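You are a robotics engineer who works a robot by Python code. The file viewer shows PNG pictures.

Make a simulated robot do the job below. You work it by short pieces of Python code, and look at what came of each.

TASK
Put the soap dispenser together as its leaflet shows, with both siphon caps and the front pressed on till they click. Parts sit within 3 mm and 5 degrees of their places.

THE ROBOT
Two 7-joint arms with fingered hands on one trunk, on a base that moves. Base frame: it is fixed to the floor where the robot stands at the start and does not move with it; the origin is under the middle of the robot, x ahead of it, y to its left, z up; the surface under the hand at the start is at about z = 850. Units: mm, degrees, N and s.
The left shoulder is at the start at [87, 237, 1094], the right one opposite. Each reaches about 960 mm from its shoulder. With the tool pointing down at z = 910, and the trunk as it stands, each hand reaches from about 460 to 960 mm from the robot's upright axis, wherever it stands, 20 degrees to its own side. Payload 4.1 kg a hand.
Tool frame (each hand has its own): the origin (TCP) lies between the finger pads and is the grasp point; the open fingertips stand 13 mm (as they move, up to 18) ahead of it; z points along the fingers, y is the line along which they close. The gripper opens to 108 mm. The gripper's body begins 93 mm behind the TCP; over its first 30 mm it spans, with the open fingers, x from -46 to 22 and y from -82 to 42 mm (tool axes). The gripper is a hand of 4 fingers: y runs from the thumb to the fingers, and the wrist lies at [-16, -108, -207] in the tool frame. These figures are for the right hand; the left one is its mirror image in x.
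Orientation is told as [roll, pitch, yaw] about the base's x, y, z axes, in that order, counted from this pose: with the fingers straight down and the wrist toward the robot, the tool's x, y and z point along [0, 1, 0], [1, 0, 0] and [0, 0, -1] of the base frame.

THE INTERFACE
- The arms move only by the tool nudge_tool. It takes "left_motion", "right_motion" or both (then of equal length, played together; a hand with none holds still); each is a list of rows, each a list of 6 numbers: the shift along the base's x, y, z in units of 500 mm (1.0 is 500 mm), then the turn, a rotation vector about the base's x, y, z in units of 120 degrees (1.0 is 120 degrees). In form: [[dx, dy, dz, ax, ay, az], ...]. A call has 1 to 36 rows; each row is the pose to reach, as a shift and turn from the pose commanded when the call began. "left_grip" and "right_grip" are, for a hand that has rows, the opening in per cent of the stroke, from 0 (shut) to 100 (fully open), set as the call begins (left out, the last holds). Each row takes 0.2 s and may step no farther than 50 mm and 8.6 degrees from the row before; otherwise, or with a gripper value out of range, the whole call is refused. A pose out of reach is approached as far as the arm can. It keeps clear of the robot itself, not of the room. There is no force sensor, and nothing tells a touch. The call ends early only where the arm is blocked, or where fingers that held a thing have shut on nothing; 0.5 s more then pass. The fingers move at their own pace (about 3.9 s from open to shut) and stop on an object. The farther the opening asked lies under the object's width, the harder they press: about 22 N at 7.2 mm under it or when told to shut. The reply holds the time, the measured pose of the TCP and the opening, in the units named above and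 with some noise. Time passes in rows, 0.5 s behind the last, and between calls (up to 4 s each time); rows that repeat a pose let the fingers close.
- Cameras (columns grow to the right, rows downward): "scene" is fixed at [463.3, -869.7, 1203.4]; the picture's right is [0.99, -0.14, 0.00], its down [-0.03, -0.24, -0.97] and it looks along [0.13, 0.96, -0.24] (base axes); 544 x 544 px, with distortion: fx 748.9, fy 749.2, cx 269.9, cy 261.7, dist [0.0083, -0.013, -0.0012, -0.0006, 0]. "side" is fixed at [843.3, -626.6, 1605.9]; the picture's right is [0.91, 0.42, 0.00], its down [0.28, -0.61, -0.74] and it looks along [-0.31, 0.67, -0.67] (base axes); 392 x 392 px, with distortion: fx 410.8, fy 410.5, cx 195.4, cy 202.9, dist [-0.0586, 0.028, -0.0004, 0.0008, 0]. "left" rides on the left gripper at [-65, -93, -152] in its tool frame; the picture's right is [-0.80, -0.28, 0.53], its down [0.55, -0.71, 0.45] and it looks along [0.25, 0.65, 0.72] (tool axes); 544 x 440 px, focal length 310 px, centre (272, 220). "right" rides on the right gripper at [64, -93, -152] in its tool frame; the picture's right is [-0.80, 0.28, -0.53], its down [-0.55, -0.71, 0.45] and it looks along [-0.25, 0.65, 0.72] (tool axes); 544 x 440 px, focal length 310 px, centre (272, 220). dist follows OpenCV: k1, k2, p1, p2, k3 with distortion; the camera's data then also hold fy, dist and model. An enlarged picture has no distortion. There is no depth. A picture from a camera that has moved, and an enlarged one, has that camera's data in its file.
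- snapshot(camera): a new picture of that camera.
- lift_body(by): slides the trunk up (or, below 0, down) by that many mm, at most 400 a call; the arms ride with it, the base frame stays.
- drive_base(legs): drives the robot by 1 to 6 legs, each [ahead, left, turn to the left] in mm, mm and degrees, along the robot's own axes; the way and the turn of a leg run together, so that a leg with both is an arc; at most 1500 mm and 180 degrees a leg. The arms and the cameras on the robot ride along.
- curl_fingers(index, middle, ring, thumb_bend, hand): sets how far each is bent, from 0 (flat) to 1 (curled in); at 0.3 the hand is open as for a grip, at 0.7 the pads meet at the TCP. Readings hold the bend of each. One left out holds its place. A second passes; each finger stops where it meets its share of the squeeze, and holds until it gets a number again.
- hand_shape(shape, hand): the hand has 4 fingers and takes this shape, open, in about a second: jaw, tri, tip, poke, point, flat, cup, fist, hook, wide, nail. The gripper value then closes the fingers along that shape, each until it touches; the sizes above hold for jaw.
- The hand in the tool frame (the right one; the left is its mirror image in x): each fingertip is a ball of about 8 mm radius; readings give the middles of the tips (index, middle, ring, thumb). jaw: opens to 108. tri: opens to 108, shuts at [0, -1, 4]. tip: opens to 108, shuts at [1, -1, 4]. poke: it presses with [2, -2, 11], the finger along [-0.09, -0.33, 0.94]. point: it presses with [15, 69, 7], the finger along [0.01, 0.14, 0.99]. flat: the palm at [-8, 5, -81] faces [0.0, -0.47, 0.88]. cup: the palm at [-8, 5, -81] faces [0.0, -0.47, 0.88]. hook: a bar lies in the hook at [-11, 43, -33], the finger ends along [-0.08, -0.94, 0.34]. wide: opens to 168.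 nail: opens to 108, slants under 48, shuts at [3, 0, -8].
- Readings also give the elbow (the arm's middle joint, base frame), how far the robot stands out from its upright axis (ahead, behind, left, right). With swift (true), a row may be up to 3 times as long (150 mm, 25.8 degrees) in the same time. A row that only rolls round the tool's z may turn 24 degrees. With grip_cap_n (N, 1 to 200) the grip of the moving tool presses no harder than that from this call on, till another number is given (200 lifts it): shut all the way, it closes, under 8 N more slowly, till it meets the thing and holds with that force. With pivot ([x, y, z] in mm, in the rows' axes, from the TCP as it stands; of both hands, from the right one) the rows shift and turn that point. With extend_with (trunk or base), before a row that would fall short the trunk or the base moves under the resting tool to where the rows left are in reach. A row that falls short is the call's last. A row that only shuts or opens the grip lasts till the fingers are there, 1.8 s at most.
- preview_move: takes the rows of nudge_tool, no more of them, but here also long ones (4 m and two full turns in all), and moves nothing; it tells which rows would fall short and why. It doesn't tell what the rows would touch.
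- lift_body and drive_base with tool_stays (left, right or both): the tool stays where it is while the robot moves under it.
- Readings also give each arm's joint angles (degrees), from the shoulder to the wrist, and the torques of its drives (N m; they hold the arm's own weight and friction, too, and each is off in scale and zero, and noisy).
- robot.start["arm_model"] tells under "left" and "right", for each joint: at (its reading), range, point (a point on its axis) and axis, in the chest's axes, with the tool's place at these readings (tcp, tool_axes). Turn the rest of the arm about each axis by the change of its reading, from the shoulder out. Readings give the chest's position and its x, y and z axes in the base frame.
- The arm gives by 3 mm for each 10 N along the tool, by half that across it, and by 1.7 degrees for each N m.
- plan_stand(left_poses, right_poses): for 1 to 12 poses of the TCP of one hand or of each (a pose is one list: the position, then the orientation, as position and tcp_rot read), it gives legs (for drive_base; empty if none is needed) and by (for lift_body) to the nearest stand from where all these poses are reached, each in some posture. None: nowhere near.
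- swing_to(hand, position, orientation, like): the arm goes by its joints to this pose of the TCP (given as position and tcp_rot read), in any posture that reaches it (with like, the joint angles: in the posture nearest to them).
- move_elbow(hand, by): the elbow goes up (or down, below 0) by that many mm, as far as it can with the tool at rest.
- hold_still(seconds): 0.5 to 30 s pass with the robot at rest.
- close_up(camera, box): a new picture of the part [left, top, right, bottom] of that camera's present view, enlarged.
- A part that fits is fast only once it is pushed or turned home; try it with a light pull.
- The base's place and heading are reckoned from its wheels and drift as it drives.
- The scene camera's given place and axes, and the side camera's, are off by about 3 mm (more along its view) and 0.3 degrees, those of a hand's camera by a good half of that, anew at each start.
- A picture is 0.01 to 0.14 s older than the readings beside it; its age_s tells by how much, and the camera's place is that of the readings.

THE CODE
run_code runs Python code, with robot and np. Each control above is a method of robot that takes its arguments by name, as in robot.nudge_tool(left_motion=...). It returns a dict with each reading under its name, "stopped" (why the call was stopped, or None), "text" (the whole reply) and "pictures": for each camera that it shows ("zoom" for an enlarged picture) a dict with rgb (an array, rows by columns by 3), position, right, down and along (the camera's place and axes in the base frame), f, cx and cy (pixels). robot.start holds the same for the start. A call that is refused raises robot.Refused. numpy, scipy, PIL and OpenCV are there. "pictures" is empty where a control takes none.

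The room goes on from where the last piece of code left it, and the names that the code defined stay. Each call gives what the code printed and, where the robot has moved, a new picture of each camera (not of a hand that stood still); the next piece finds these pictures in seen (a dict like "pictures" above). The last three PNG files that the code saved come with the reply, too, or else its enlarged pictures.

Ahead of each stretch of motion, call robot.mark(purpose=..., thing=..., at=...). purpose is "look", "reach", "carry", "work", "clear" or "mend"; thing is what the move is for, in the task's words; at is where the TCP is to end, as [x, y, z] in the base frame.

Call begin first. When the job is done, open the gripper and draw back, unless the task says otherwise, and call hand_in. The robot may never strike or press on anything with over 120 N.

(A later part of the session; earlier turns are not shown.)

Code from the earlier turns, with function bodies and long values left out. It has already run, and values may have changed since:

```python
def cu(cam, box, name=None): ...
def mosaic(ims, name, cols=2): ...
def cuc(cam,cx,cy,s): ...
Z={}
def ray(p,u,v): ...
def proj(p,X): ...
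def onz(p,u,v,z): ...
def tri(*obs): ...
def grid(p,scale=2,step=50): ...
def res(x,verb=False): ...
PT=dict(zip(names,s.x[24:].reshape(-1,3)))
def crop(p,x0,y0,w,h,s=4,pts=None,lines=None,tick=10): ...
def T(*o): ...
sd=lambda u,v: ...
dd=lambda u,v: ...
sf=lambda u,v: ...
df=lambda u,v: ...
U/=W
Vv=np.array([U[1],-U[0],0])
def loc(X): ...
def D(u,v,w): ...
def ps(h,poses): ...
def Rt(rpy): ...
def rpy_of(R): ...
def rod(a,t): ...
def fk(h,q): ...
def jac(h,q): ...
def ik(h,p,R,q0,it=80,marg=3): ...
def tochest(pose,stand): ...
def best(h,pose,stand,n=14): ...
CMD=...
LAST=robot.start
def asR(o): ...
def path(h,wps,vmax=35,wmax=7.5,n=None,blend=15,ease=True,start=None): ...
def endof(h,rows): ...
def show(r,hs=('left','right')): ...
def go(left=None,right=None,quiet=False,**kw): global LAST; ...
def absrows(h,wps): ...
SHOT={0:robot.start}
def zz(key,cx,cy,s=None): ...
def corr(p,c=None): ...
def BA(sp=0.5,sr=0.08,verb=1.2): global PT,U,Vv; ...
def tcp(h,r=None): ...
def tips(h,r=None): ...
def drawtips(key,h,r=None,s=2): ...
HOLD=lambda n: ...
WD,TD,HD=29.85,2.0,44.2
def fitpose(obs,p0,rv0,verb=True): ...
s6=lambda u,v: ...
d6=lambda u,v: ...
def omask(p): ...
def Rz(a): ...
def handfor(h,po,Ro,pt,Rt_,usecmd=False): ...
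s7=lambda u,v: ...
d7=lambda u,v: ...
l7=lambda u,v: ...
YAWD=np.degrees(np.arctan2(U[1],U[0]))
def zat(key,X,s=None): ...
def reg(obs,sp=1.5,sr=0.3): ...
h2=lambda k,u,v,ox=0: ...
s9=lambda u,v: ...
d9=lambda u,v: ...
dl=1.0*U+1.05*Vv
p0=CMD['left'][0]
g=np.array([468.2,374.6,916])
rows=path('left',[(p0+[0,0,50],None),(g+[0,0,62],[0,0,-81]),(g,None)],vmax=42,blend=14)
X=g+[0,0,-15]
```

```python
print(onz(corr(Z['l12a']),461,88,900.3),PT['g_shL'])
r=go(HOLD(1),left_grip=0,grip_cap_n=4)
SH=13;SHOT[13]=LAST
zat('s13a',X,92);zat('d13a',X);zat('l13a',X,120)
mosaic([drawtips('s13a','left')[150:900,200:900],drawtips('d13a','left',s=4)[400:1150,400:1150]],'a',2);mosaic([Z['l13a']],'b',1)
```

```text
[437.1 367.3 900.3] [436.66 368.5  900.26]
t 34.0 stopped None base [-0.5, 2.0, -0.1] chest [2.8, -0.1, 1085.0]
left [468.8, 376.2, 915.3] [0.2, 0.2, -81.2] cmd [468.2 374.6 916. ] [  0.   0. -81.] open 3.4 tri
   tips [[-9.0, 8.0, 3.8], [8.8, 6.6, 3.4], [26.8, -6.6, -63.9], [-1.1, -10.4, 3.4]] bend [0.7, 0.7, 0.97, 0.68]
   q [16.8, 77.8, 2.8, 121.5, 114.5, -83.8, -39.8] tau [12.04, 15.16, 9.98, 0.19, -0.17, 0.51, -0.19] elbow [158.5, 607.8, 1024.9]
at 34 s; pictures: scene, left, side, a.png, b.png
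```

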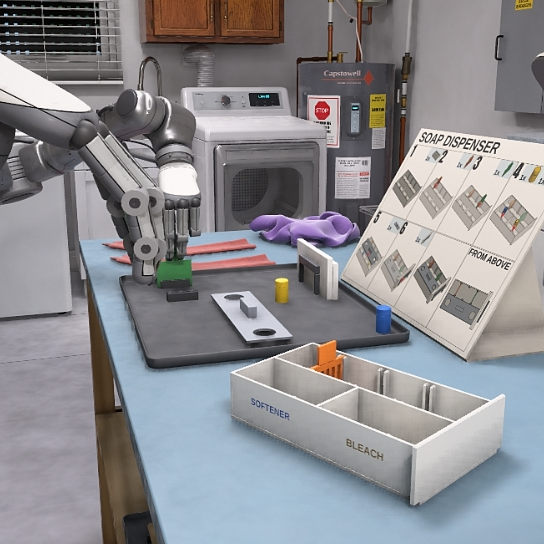

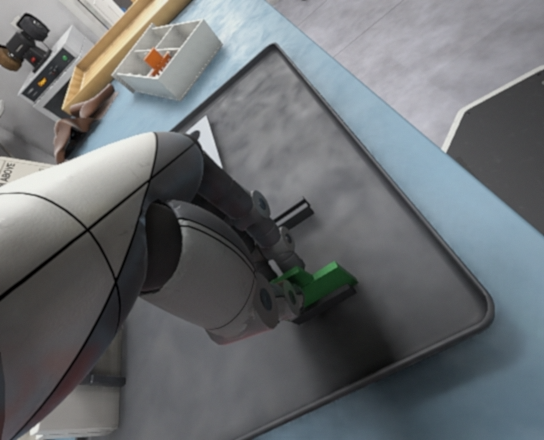

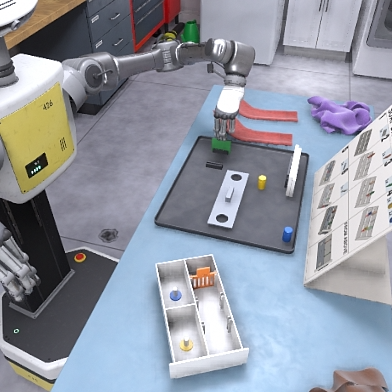

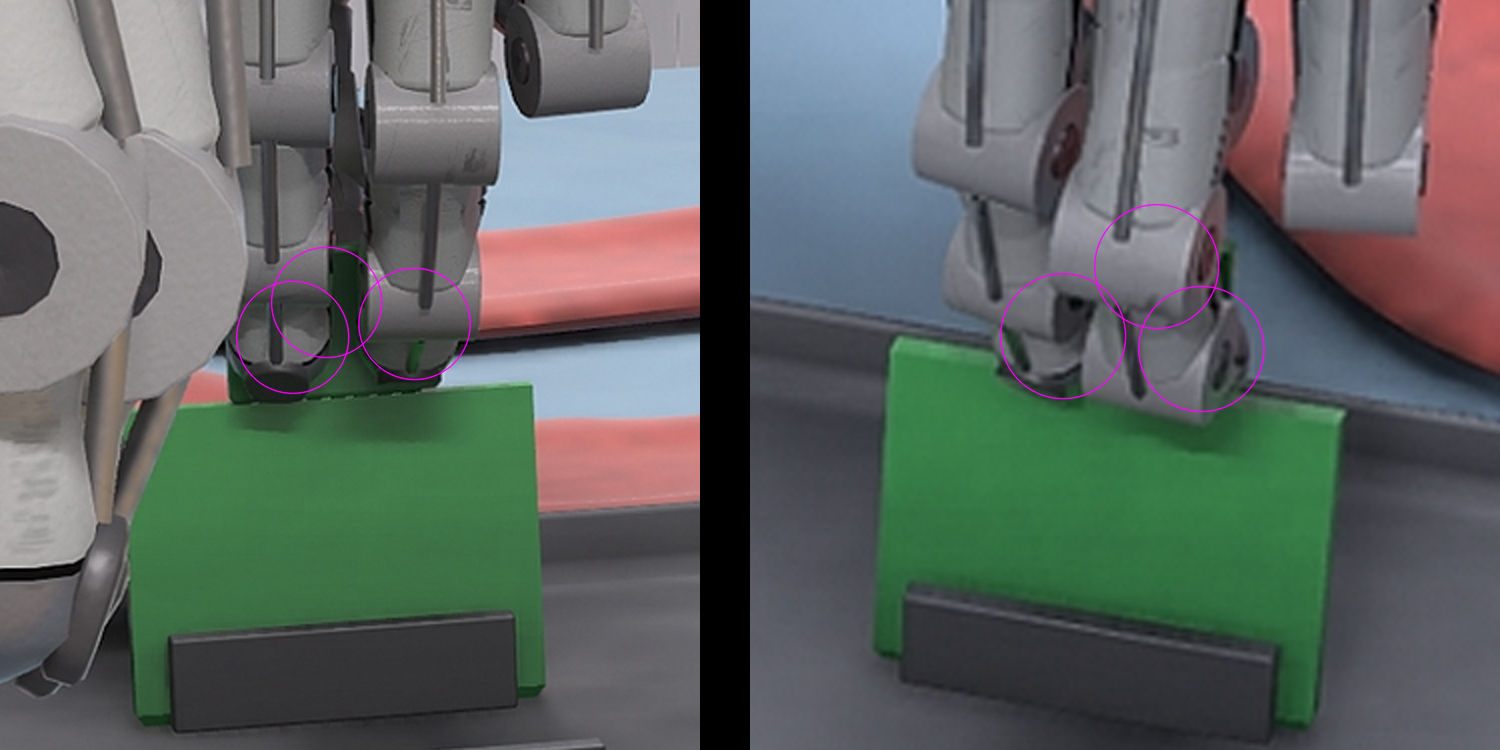

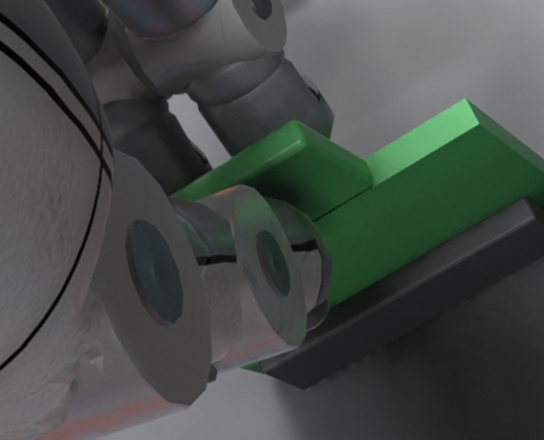

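```python
robot.mark(purpose='carry',thing='green divider',at=[float(x) for x in D(98,164.3,14)])
p0=CMD['left'][0]
r=go(path('left',[(p0+[0.3,-2.8,5],None),(p0+[0.3,-2.8,24],None)],vmax=8,blend=2))
SH=14;SHOT[14]=LAST
X=p0+[0,0,8]
zat('s14a',X,92);zat('d14a',X);zat('l14a',X+[0,0,-20],140)
mosaic([drawtips('s14a','left')[150:1000,200:900],drawtips('d14a','left',s=4)[400:1250,400:1150]],'a',2);mosaic([grid(Z['l14a'])],'b',1)
```

```text
t 35.7 stopped None base [-0.5, 2.0, -0.1] chest [2.8, -0.0, 1085.0]
left [468.3, 374.4, 937.9] [0.2, 0.3, -81.2] cmd [468.5 371.8 940. ] [  0.   0. -81.] open 1.4 tri
   tips [[-9.3, 7.4, 4.4], [8.8, 6.6, 3.4], [27.4, -5.2, -68.6], [-1.1, -10.4, 3.4]] bend [0.7, 0.7, 1.0, 0.69]
   q [19.2, 79.0, 3.6, 121.5, 116.8, -85.0, -37.9] tau [13.04, 15.26, 10.06, -0.65, -0.16, 0.59, -0.19] elbow [165.6, 607.7, 1035.5]
at 36 s; pictures: scene, left, side, a.png, b.png
```

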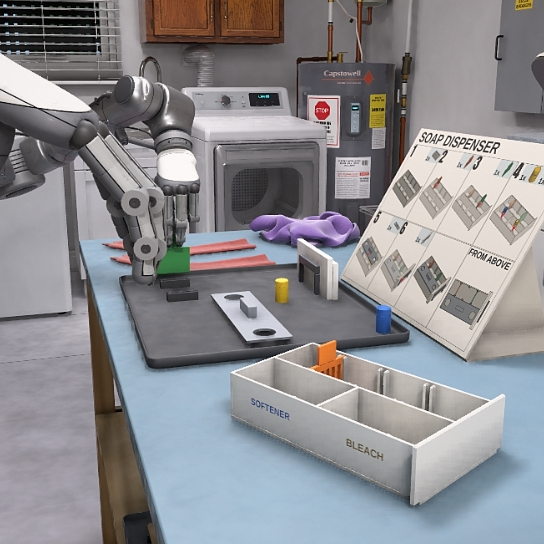

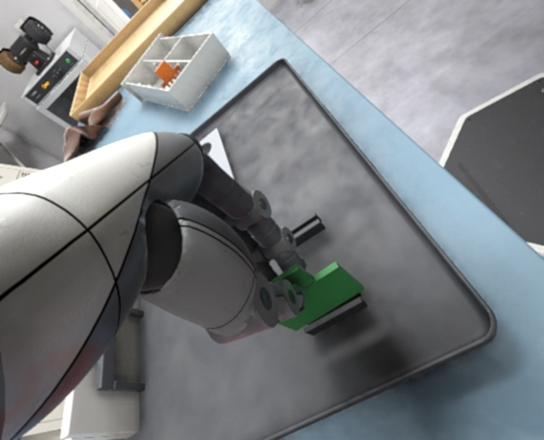

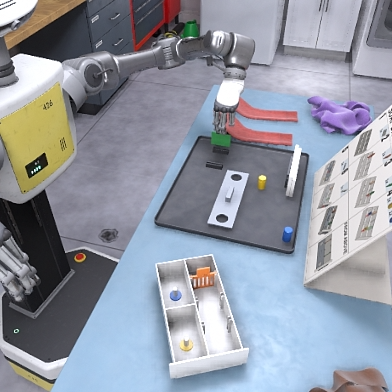

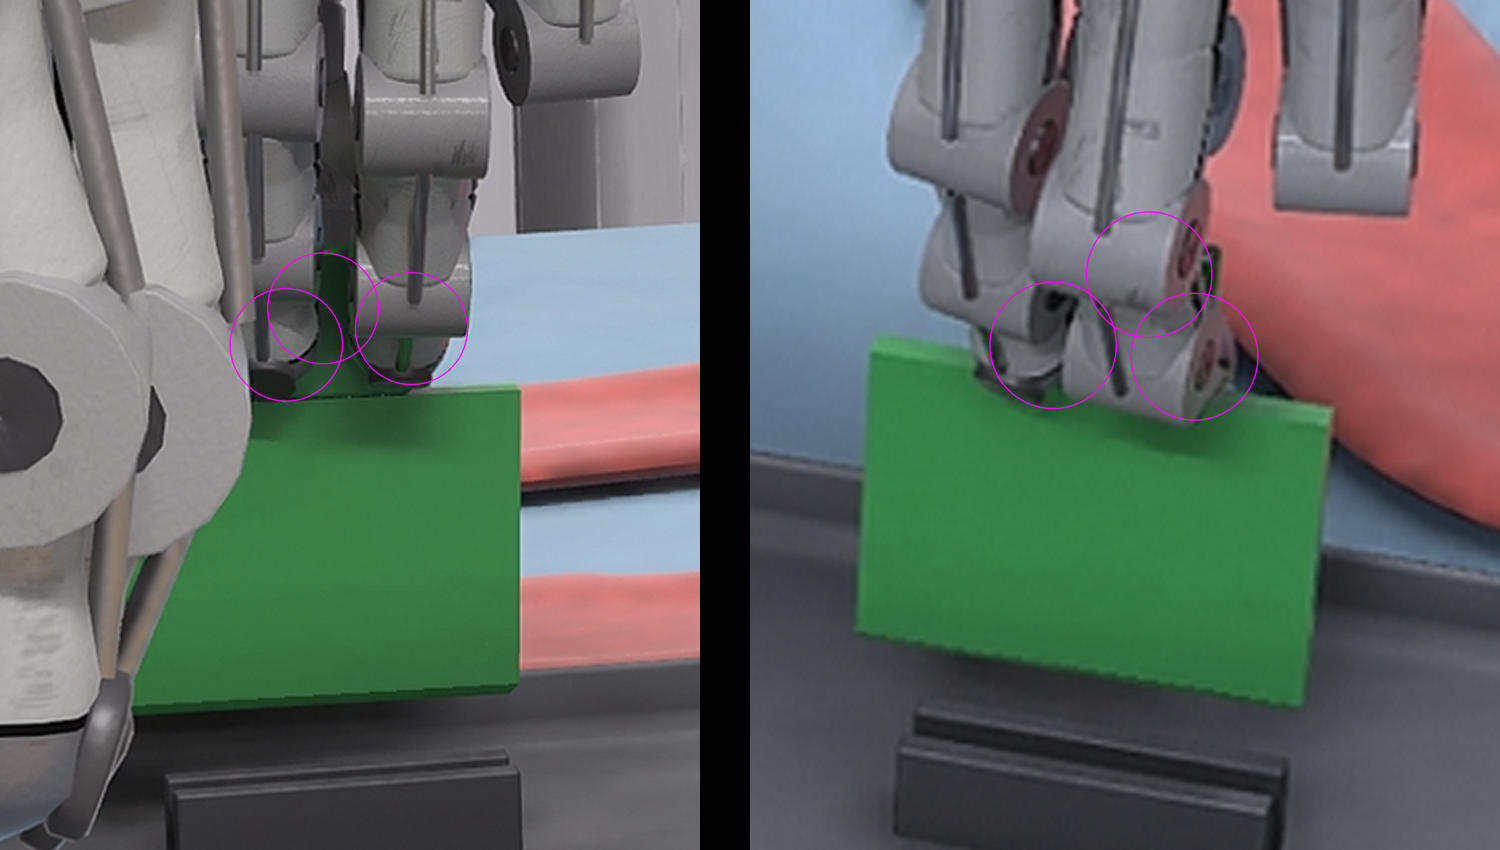

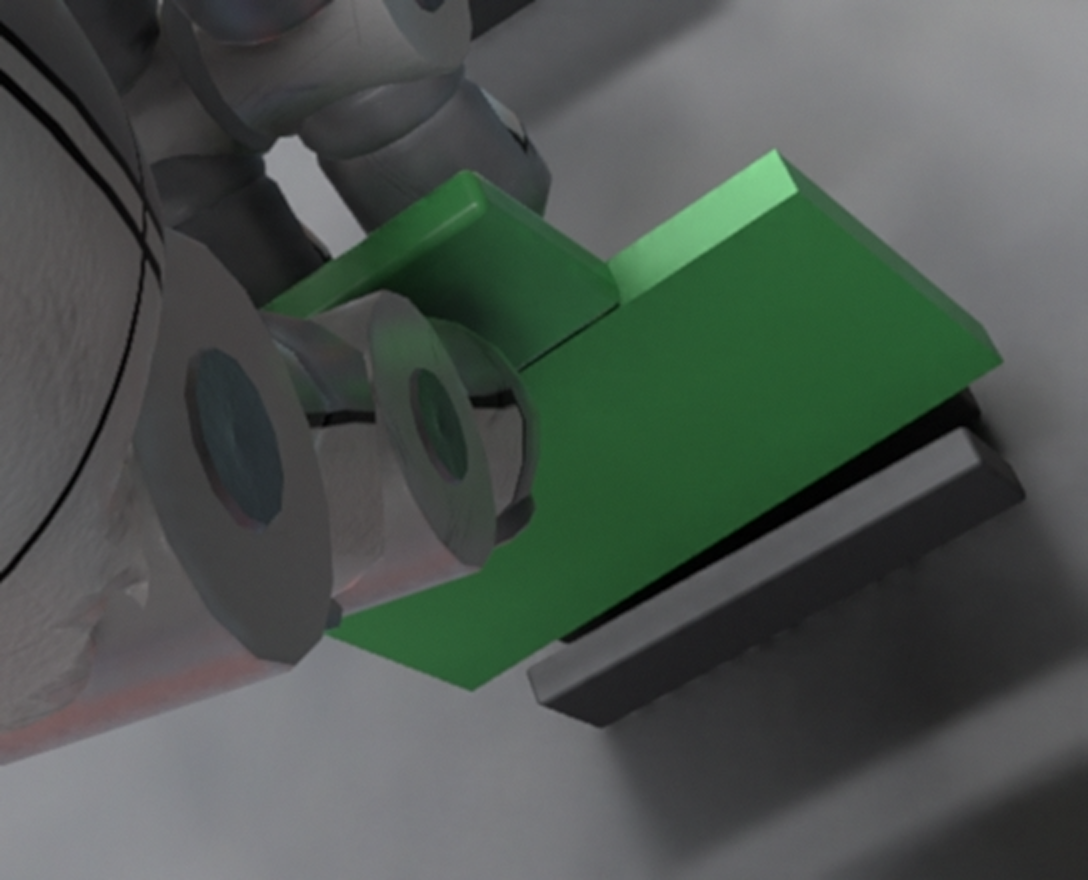

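```python
s14=lambda u,v:('s14a',(u+200)/2-.25,(v+150)/2-.25)
d14=lambda u,v:('d14a',(u-750+400)/4-.37,(v+400)/4-.37)
obs=[((WD,-TD,0),*s14(520,390)),((WD,-TD,-HD),*s14(520,683)),((-WD,-TD,0),*d14(872,351)),((WD,-TD,0),*d14(1330,423)),((-WD,-TD,-HD),*d14(857,631)),((WD,-TD,-HD),*d14(1301,708))]
obsl=[((-WD,-TD,0),*h2('l14a',776,148)),((-WD,TD,0),*h2('l14a',799,193)),((-WD,TD,-HD),*h2('l14a',1004,361)),((WD,TD,-HD),*h2('l14a',472,691))]
fitpose(obs,[466,375,923],[0,0,9]);fitpose(obsl,[466,375,923],[0,0,9])
po,Ro=fitpose(obs+obsl,[466,375,923],[0,0,9])
pt,Rn=handfor('left',po,Ro,D(96.3,163.3,46+4),Rz(YAWD));print(pt,rpy_of(Rn))
p0=CMD['left'][0]
rows=path('left',[(p0+[8,-20,55],None),(pt+[-6,15,45],Rn),(pt,Rn)],vmax=40,blend=16);print(len(rows))
print(robot.preview_move(left_motion=rows)['text'])
print((np.array(rows)[:,:3]*500+p0).round())
```

```text
pose [463.71 375.08 923.91   1.71   1.34  10.08] res [-0.1 -0.7 -0.5  0.2  0.1 -0.2 -0.   0.8  0.1  0.3  0.7  0.2]
pose [464.29 375.87 923.65   1.59   1.42  10.34] res [ 0.1  1.2 -0.1 -1.1  0.2 -0.1 -0.1 -0. ]
pose [464.15 375.9  923.77   1.59   1.48  10.29] res [ 1.3 -0.7  0.6  0.2  1.4 -0.6  1.4  0.4  1.2 -0.   1.9 -0.2  0.6  0.8  0.4 -1.5  1.  -0.5  0.5 -0.4]
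[ 699.81 -212.09  967.12] [  1.52  -1.55 -54.06]
20
every row is in reach
left fingertips at the last pose, as now bent (base frame): [[696.0, -224.0, 962.0], [711.0, -212.0, 962.0], [716.0, -192.0, 1034.0], [693.0, -205.0, 963.0]]
[[ 470.  367.  953.]
 [ 474.  357.  977.]
 [ 484.  332.  995.]
 [ 498.  297.  997.]
 [ 512.  261.  998.]
 [ 526.  226.  999.]
 [ 541.  190. 1000.]
 [ 555.  154. 1001.]
 [ 569.  118. 1002.]
 [ 583.   83. 1003.]
 [ 597.   47. 1005.]
 [ 611.   11. 1006.]
 [ 626.  -25. 1007.]
 [ 640.  -60. 1008.]
 [ 654.  -96. 1009.]
 [ 668. -132. 1010.]
 [ 682. -167. 1011.]
 [ 694. -197. 1002.]
 [ 698. -208.  980.]
 [ 700. -212.  967.]]
at 36 s; pictures: scene, side
```

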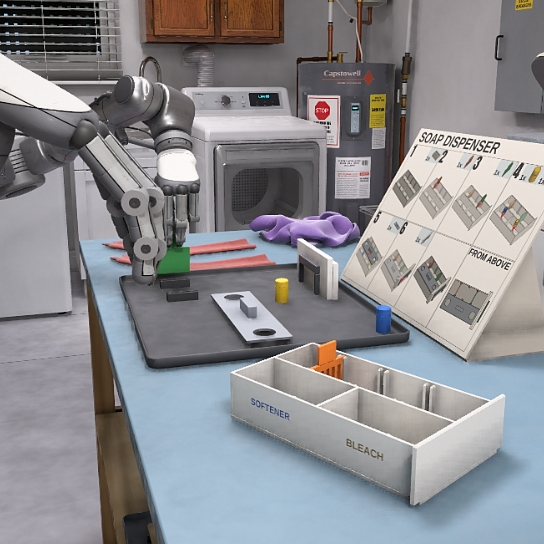

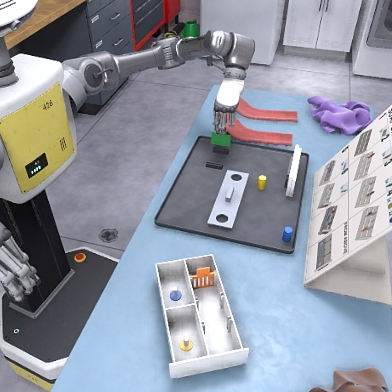

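```python
r=go(rows)
SH=15;SHOT[15]=LAST
X=D(96.5,164.3,20)
zat('s15a',X,100);zat('d15a',X);zat('r15a',X);zat('l15a',D(96.5,164,5),140)
mosaic([grid(Z['s15a'])[:,200:950],grid(Z['d15a'],3)[100:1100,250:1000]],'a',2);mosaic([Z['l15a'],Z['r15a']],'b',2)
```

```text
t 41.0 stopped None base [-0.5, 2.0, -0.1] chest [3.1, -3.1, 1086.7]
left [698.7, -213.6, 964.7] [1.6, -1.5, -54.2] cmd [ 699.81 -212.09  967.12] [  1.52  -1.55 -54.06] open 1.9 tri
   tips [[-9.6, 7.2, 5.0], [9.0, 6.0, 3.5], [27.4, -5.2, -68.6], [-1.1, -10.4, 3.4]] bend [0.69, 0.7, 1.0, 0.68]
   q [84.6, 9.7, -53.5, 73.1, 61.5, -71.0, 21.0] tau [27.11, 5.52, 10.35, 2.1, -0.93, 0.74, -0.15] elbow [466.7, 168.5, 1066.6]
at 41 s; pictures: scene, left, side, a.png, b.png
```

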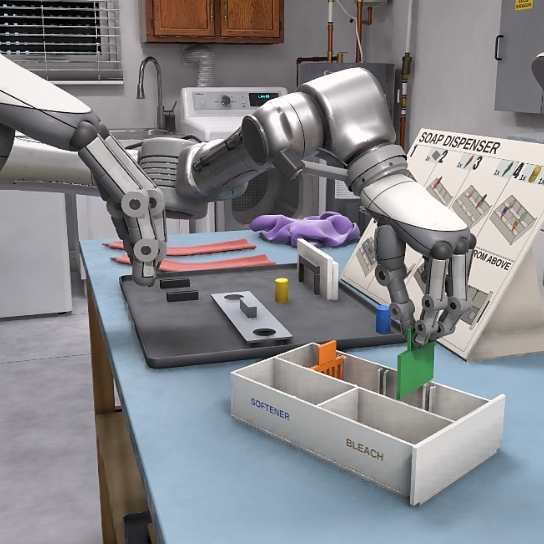

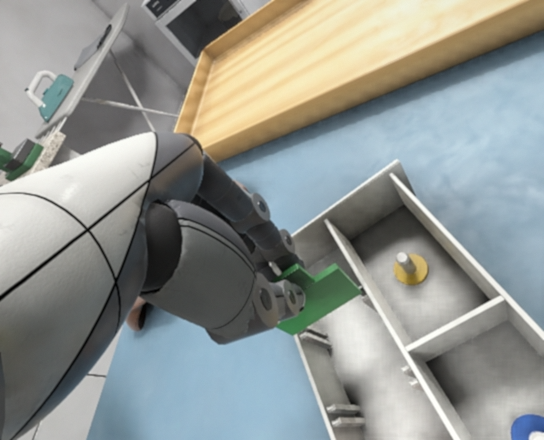

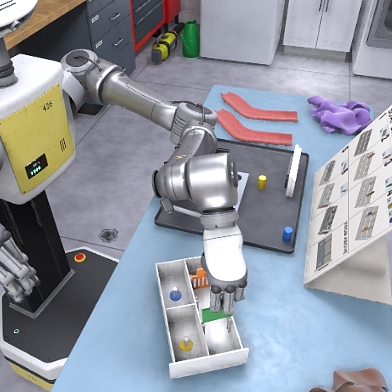

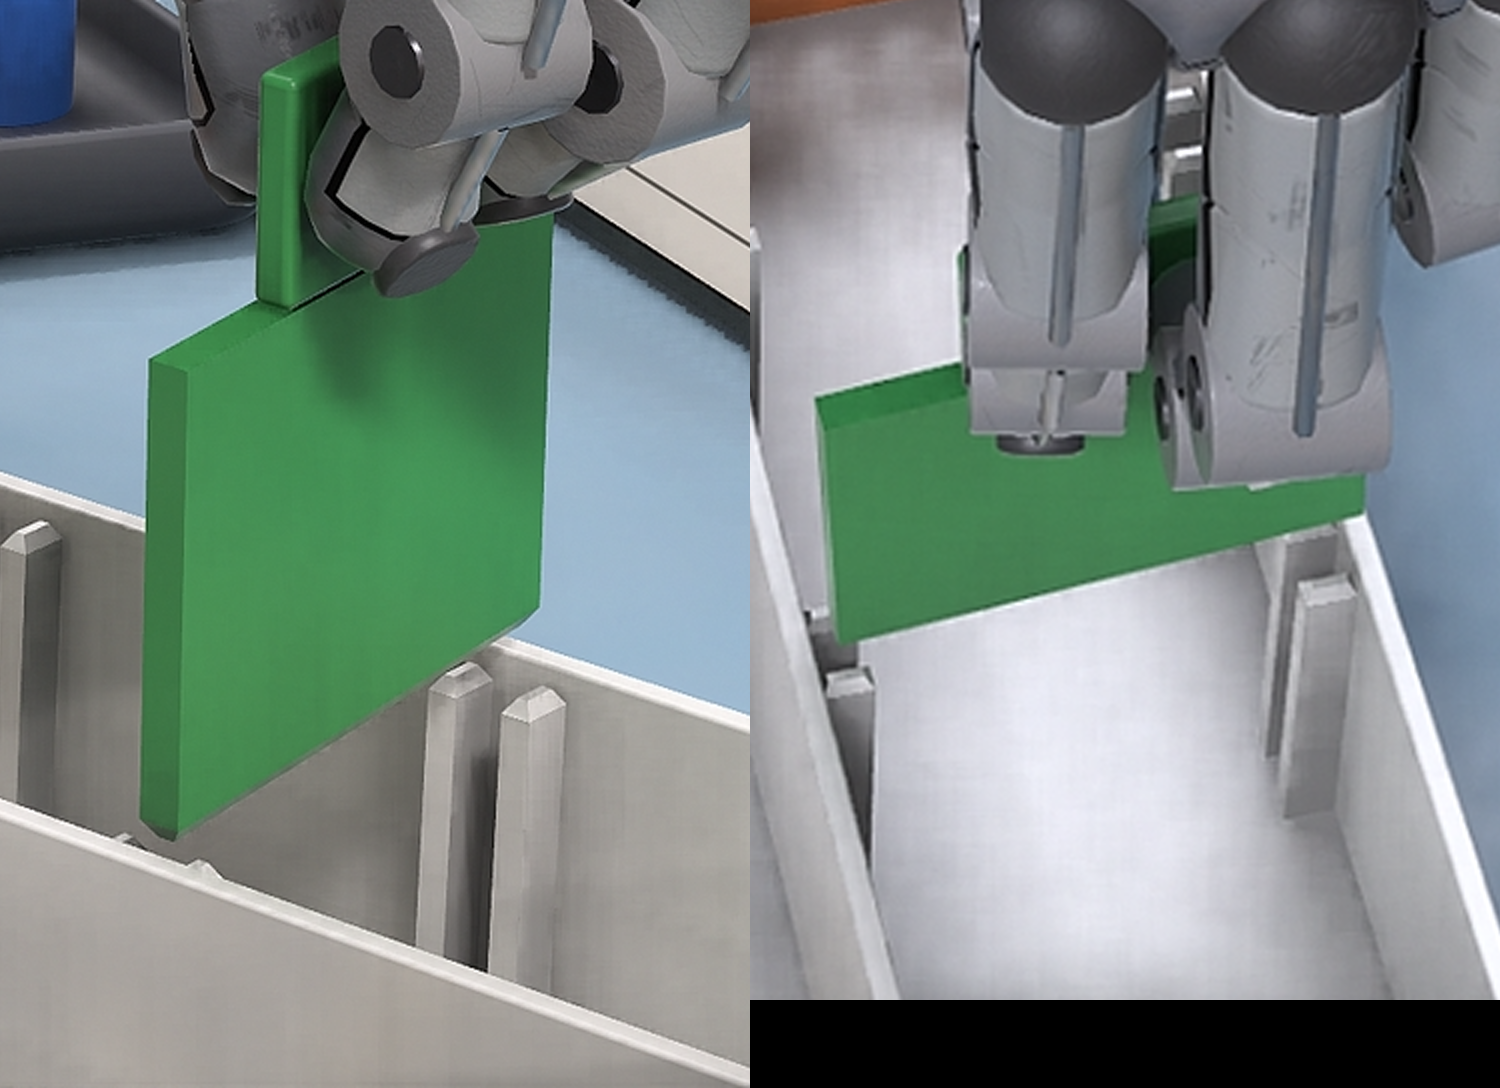

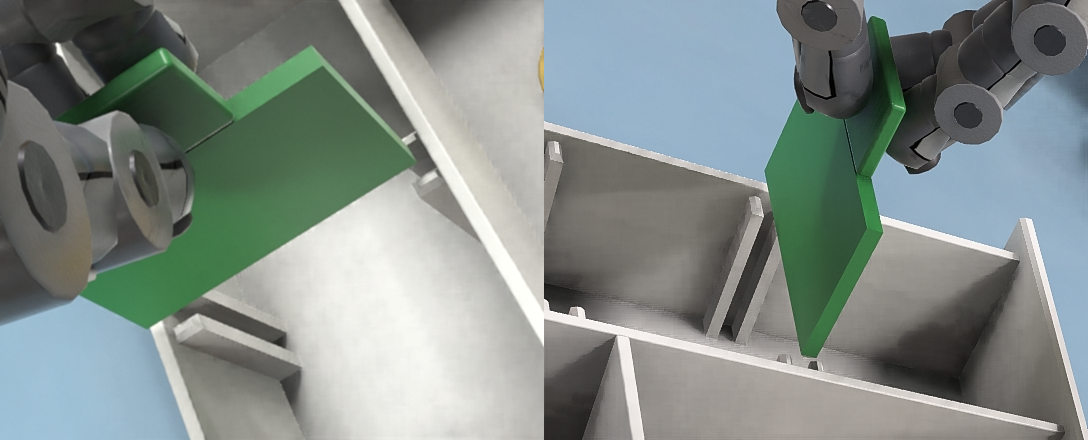

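```python
s_=lambda u,v:('s15a',(u+200)/2-.25,v/2-.25)
d_=lambda u,v:('d15a',(u-750+250)/3-.33,(v+100)/3-.33)
obs=[((-WD,-TD,0),*s_(187,372)),((-WD,TD,0),*s_(149,359)),((-WD,-TD,-HD),*s_(178,833)),((-WD,TD,-HD),*s_(139,819)),((WD,-TD,-HD),*s_(540,606)),
((-WD,-TD,0),*d_(822,431)),((-WD,TD,0),*d_(816,398)),((-WD,-TD,-HD),*d_(840,644)),((WD,-TD,-HD),*d_(1365,514))]
po,Ro=fitpose(obs,[700,-212,955],[0,0,37])
print(loc(po),loc(po+Ro@[-WD,0,-46]),loc(po+Ro@[WD,0,-46]))
print('rib',loc(T(s_(463,665),d_(1307,531))[0]),loc(T(s_(537,689),d_(1324,578))[0]),loc(T(s_(201,859),d_(864,668))[0]),loc(T(s_(545,685),d_(1345,574))[0]))
obsl=[((-WD,-TD,0),'l15a',312,44),((-WD,TD,0),'l15a',324,66),((-WD,TD,-HD),'l15a',416,162),((WD,TD,-HD),'l15a',149,329)]
fitpose(obsl,[700,-212,955],[0,0,37])
```

```text
pose [ 696.54 -214.21  950.26    0.95   -3.3    38.91] res [ 0.6 -0.1  0.2  0.4 -0.6  0.  -0.1  0.2  0.1 -0.3  0.4 -0.8 -0.9 -0.7 -0.3  0.9  0.4 -0.1]
[ 95.87 164.83  47.41] [ 68.71 164.86  -0.22] [128.29 163.12   3.22]
rib [122.44 161.65  -0.72] [122.84 168.62  -0.66] [ 71.12 168.06  -1.44] [125.33 168.07  -1.28]
pose [ 696.74 -213.54  947.05    1.69   -3.48   39.27] res [ 0.3  1.5 -0.3 -1.4  0.2 -0.2 -0.2  0. ]
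at 41 s; pictures: none, as the robot has not moved
```

```python
pt,Rn=handfor('left',po,Ro,D(96.3,164.85,46+1.2),Rz(YAWD),usecmd=True);print(pt,rpy_of(Rn))
r=go(path('left',[(pt,Rn)],n=2))
SH=16;SHOT[16]=LAST
zat('s16a',X,100);zat('d16a',X);zat('r16a',X);zat('l16a',D(96.5,164,5),140)
mosaic([grid(Z['s16a'])[:,200:950],grid(Z['d16a'],3)[100:1100,250:1000]],'a',2);mosaic([Z['l16a'],Z['r16a']],'b',2)
```

```text
[ 700.82 -211.15  966.66] [ -1.73  -2.67 -55.65]
t 41.9 stopped None base [-0.5, 2.0, -0.1] chest [3.0, -3.1, 1086.7]
left [698.6, -212.1, 965.8] [-1.9, -2.6, -55.7] cmd [ 700.82 -211.15  966.66] [ -1.73  -2.67 -55.65] open 0.1 tri
   tips [[-9.6, 7.2, 5.0], [8.8, 6.9, 3.9], [27.4, -5.2, -68.6], [-1.1, -10.4, 3.4]] bend [0.69, 0.7, 1.0, 0.69]
   q [83.5, 10.3, -51.4, 72.7, 64.5, -69.8, 18.4] tau [26.45, 6.03, 10.45, 2.9, -0.87, 0.78, -0.14] elbow [465.2, 171.5, 1062.3]
at 42 s; pictures: scene, left, side, a.png, b.png
```

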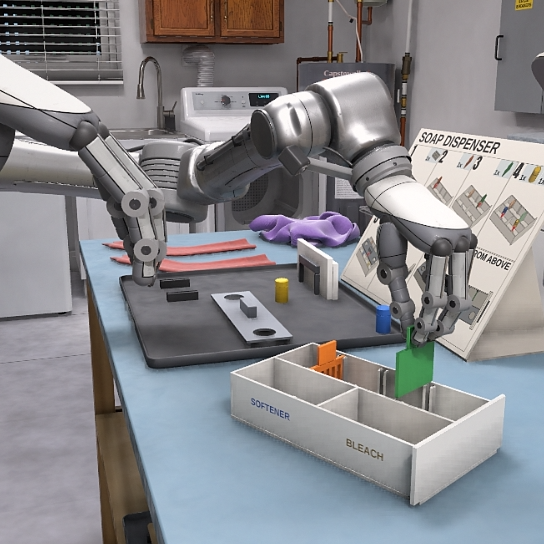

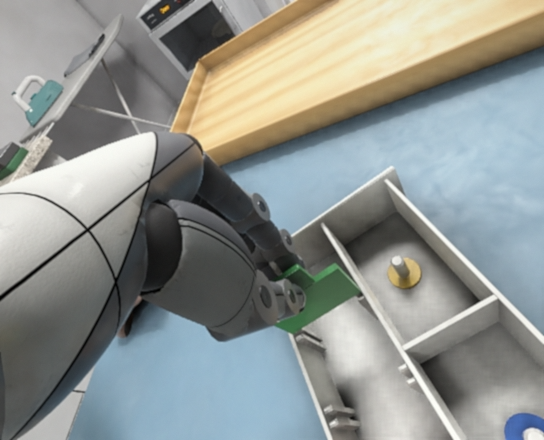

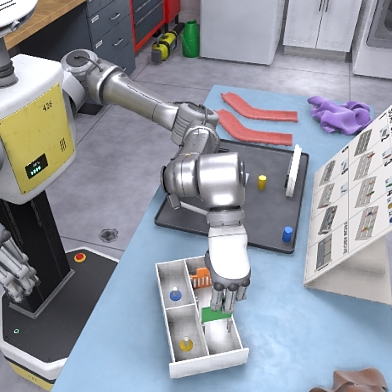

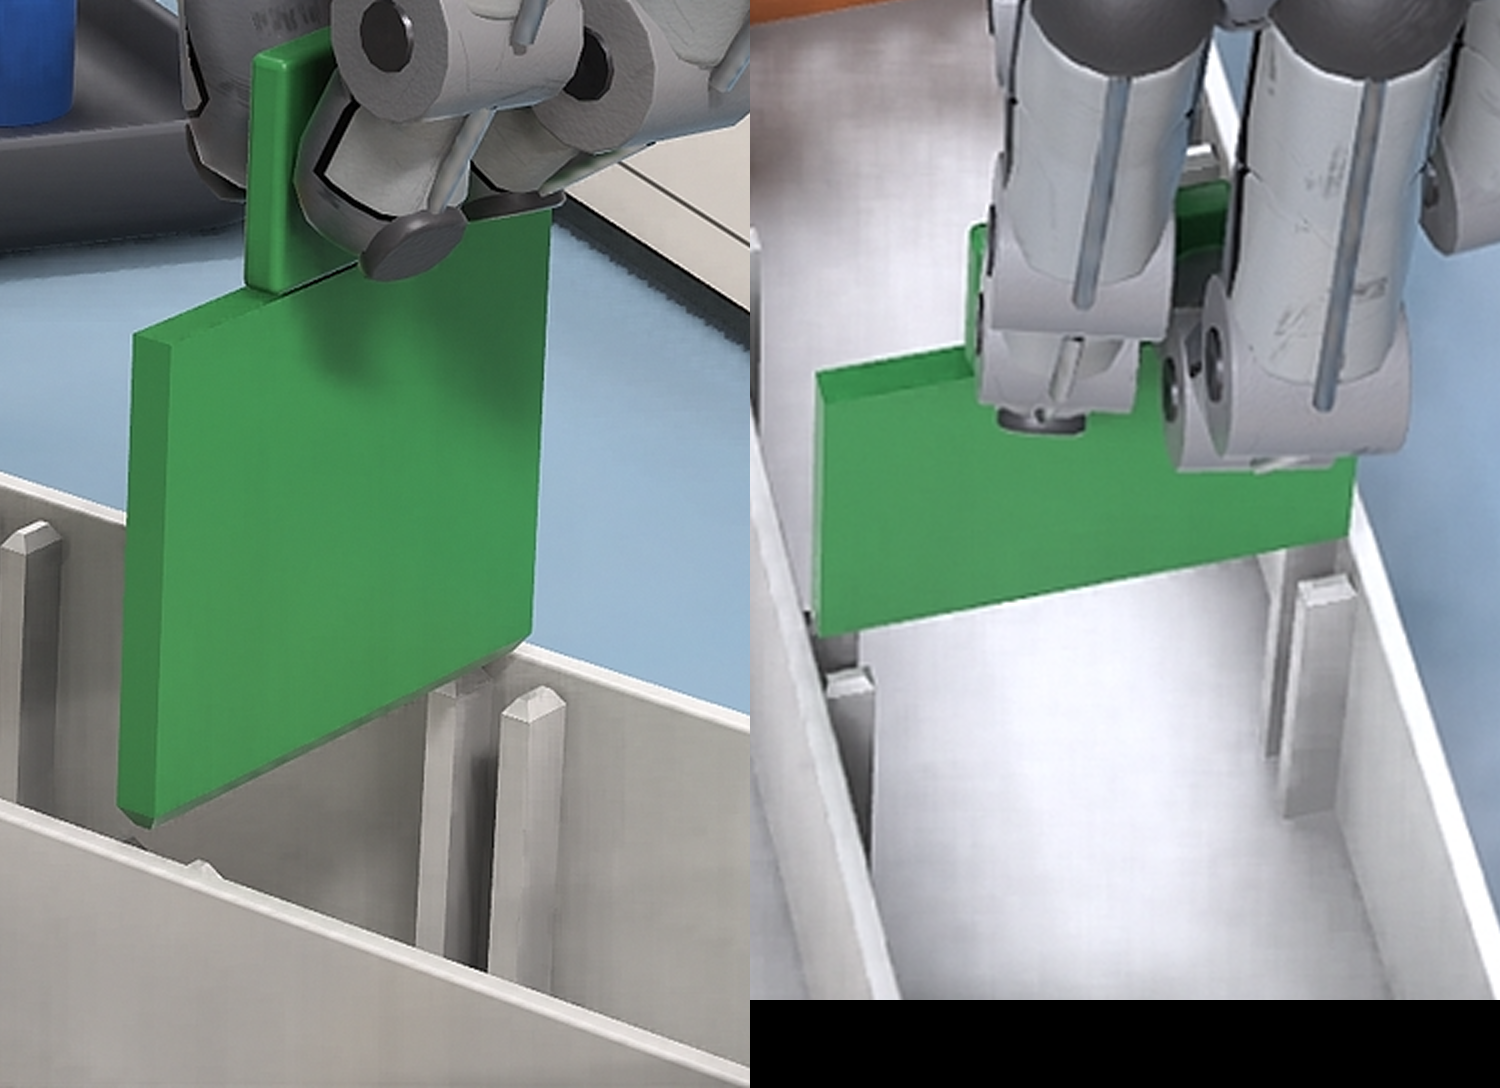

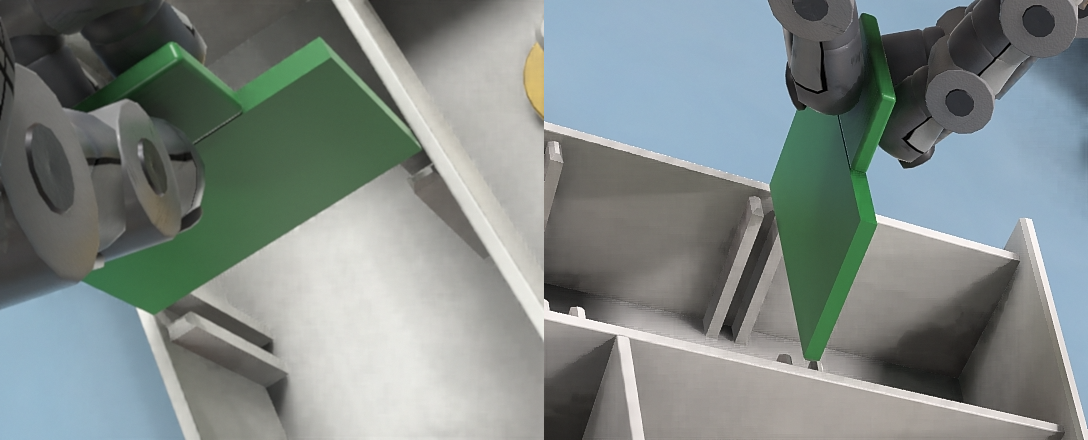

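```python
s_=lambda u,v:('s16a',(u+200)/2-.25,v/2-.25)
d_=lambda u,v:('d16a',(u-750+250)/3-.33,(v+100)/3-.33)
obs=[((-WD,-TD,0),*s_(171,345)),((-WD,TD,0),*s_(133,333)),((-WD,-TD,-HD),*s_(155,821)),((-WD,TD,-HD),*s_(117,805)),((WD,-TD,-HD),*s_(532,633)),
((-WD,-TD,0),*d_(822,405)),((-WD,TD,0),*d_(816,372)),((-WD,-TD,-HD),*d_(821,637)),((WD,-TD,-HD),*d_(1348,535))]
po,Ro=fitpose(obs,[700,-212,955],[0,0,37])
print(loc(po),loc(po+Ro@[-WD,0,-46]),loc(po+Ro@[WD,0,-46]))
b=loc(po+Ro@[0,0,-46]);dl=(96.3-b[0])*U+(164.85-b[1])*Vv;print(dl)
if np.linalg.norm(dl)<2:
    p0=CMD['left'][0]
    r=go(path('left',[(p0+dl+[0,0,-0.5],None),(p0+dl+[0,0,-12],None)],vmax=3.5,blend=0))
    SH=17;SHOT[17]=LAST
    X=D(96.5,164.3,10)
    zat('s17a',X,100);zat('d17a',X);zat('r17a',X);zat('l17a',X,150)
    mosaic([Z['s17a'],Z['d17a'],Z['l17a'],Z['r17a']],'b',2)
```

```text
pose [ 696.15 -212.91  950.2    -0.56    0.16   37.43] res [ 0.6  0.1  0.6  0.5 -0.1 -0.5  0.2  1.   0.5 -0.   0.1 -1.1 -0.8 -0.8 -1.3 -0.5 -0.  -0.8]
[ 96.35 163.56  47.36] [ 66.37 164.11   1.44] [126.07 163.9    1.27]
[ 0.57 -0.62  0.  ]
t 43.6 stopped None base [-0.5, 2.0, -0.1] chest [3.1, -3.1, 1086.7]
left [701.1, -211.5, 953.1] [-2.0, -2.4, -55.8] cmd [ 701.39 -211.77  954.66] [ -1.73  -2.67 -55.65] open 1.4 tri
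   tips [[-9.6, 7.2, 5.0], [8.8, 6.9, 3.9], [27.4, -5.2, -68.6], [-1.1, -10.4, 3.4]] bend [0.69, 0.7, 1.0, 0.68]
   q [82.7, 10.0, -51.8, 72.3, 64.0, -69.0, 18.0] tau [26.62, 4.97, 10.12, 2.53, -0.87, 0.95, -0.19] elbow [465.4, 174.0, 1055.3]
at 44 s; pictures: scene, left, side, b.png
```

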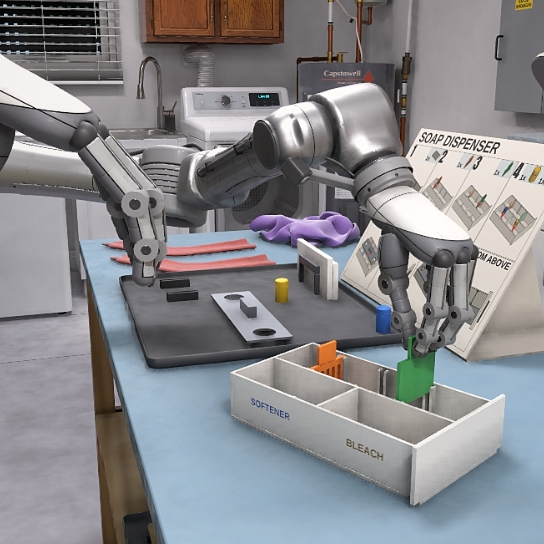

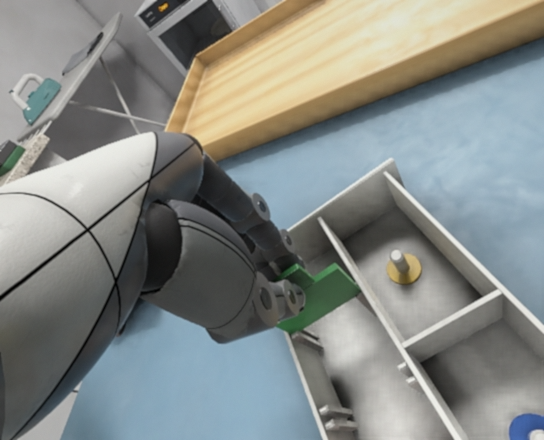

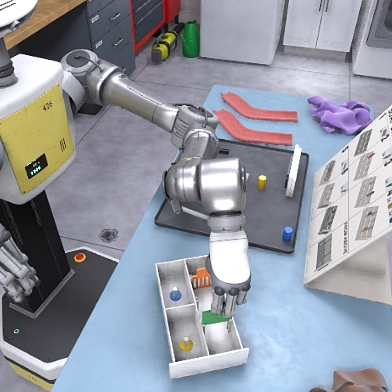

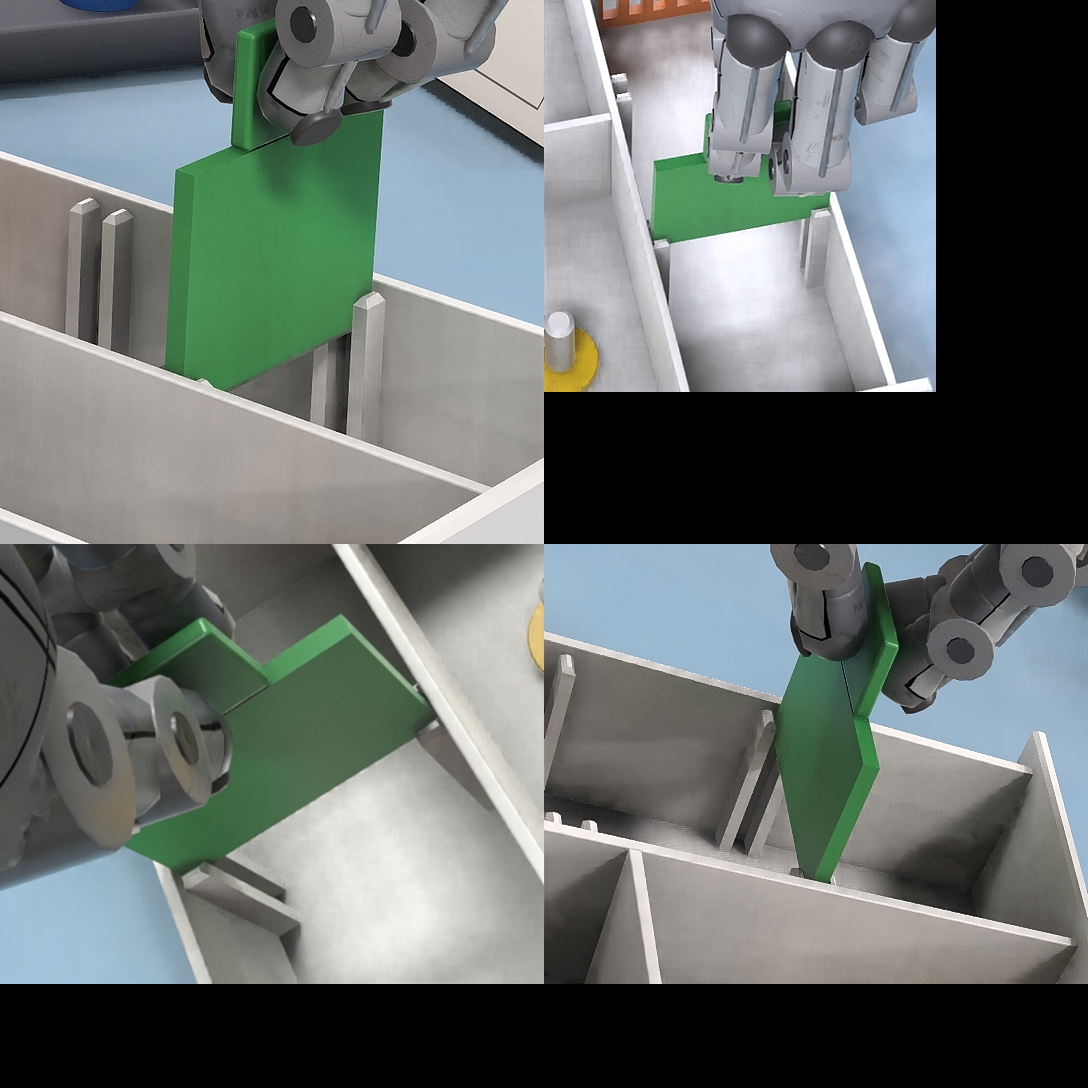

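```python
p0=CMD['left'][0]
r=go(path('left',[(p0+[0,0,-37.5]-0.5*U,None)],vmax=9))
SH=18;SHOT[18]=LAST
X=D(96.5,164.3,-8)
zat('s18a',X,100);zat('d18a',X);zat('r18a',X);zat('l18a',D(96.5,164,-25),150)
mosaic([Z['s18a'],Z['d18a'],Z['l18a'],Z['r18a']],'b',2)
zat('l18b',PT['pegY']);mosaic([grid(Z['l18b'])],'c',1)
```

```text
t 45.5 stopped None base [-0.5, 2.0, -0.1] chest [3.1, -3.1, 1086.7]
left [701.1, -211.4, 917.3] [-2.0, -2.4, -55.8] cmd [ 700.99 -212.07  917.16] [ -1.73  -2.67 -55.65] open 1.3 tri
   tips [[-9.6, 7.2, 5.0], [8.8, 6.9, 3.9], [27.4, -5.2, -68.6], [-1.1, -10.4, 3.4]] bend [0.69, 0.7, 1.0, 0.68]
   q [79.4, 9.3, -53.5, 72.5, 61.5, -66.7, 18.0] tau [26.55, 4.45, 10.11, 3.19, -1.02, 0.92, -0.14] elbow [464.4, 173.3, 1031.7]
at 46 s; pictures: scene, left, side, b.png, c.png
```

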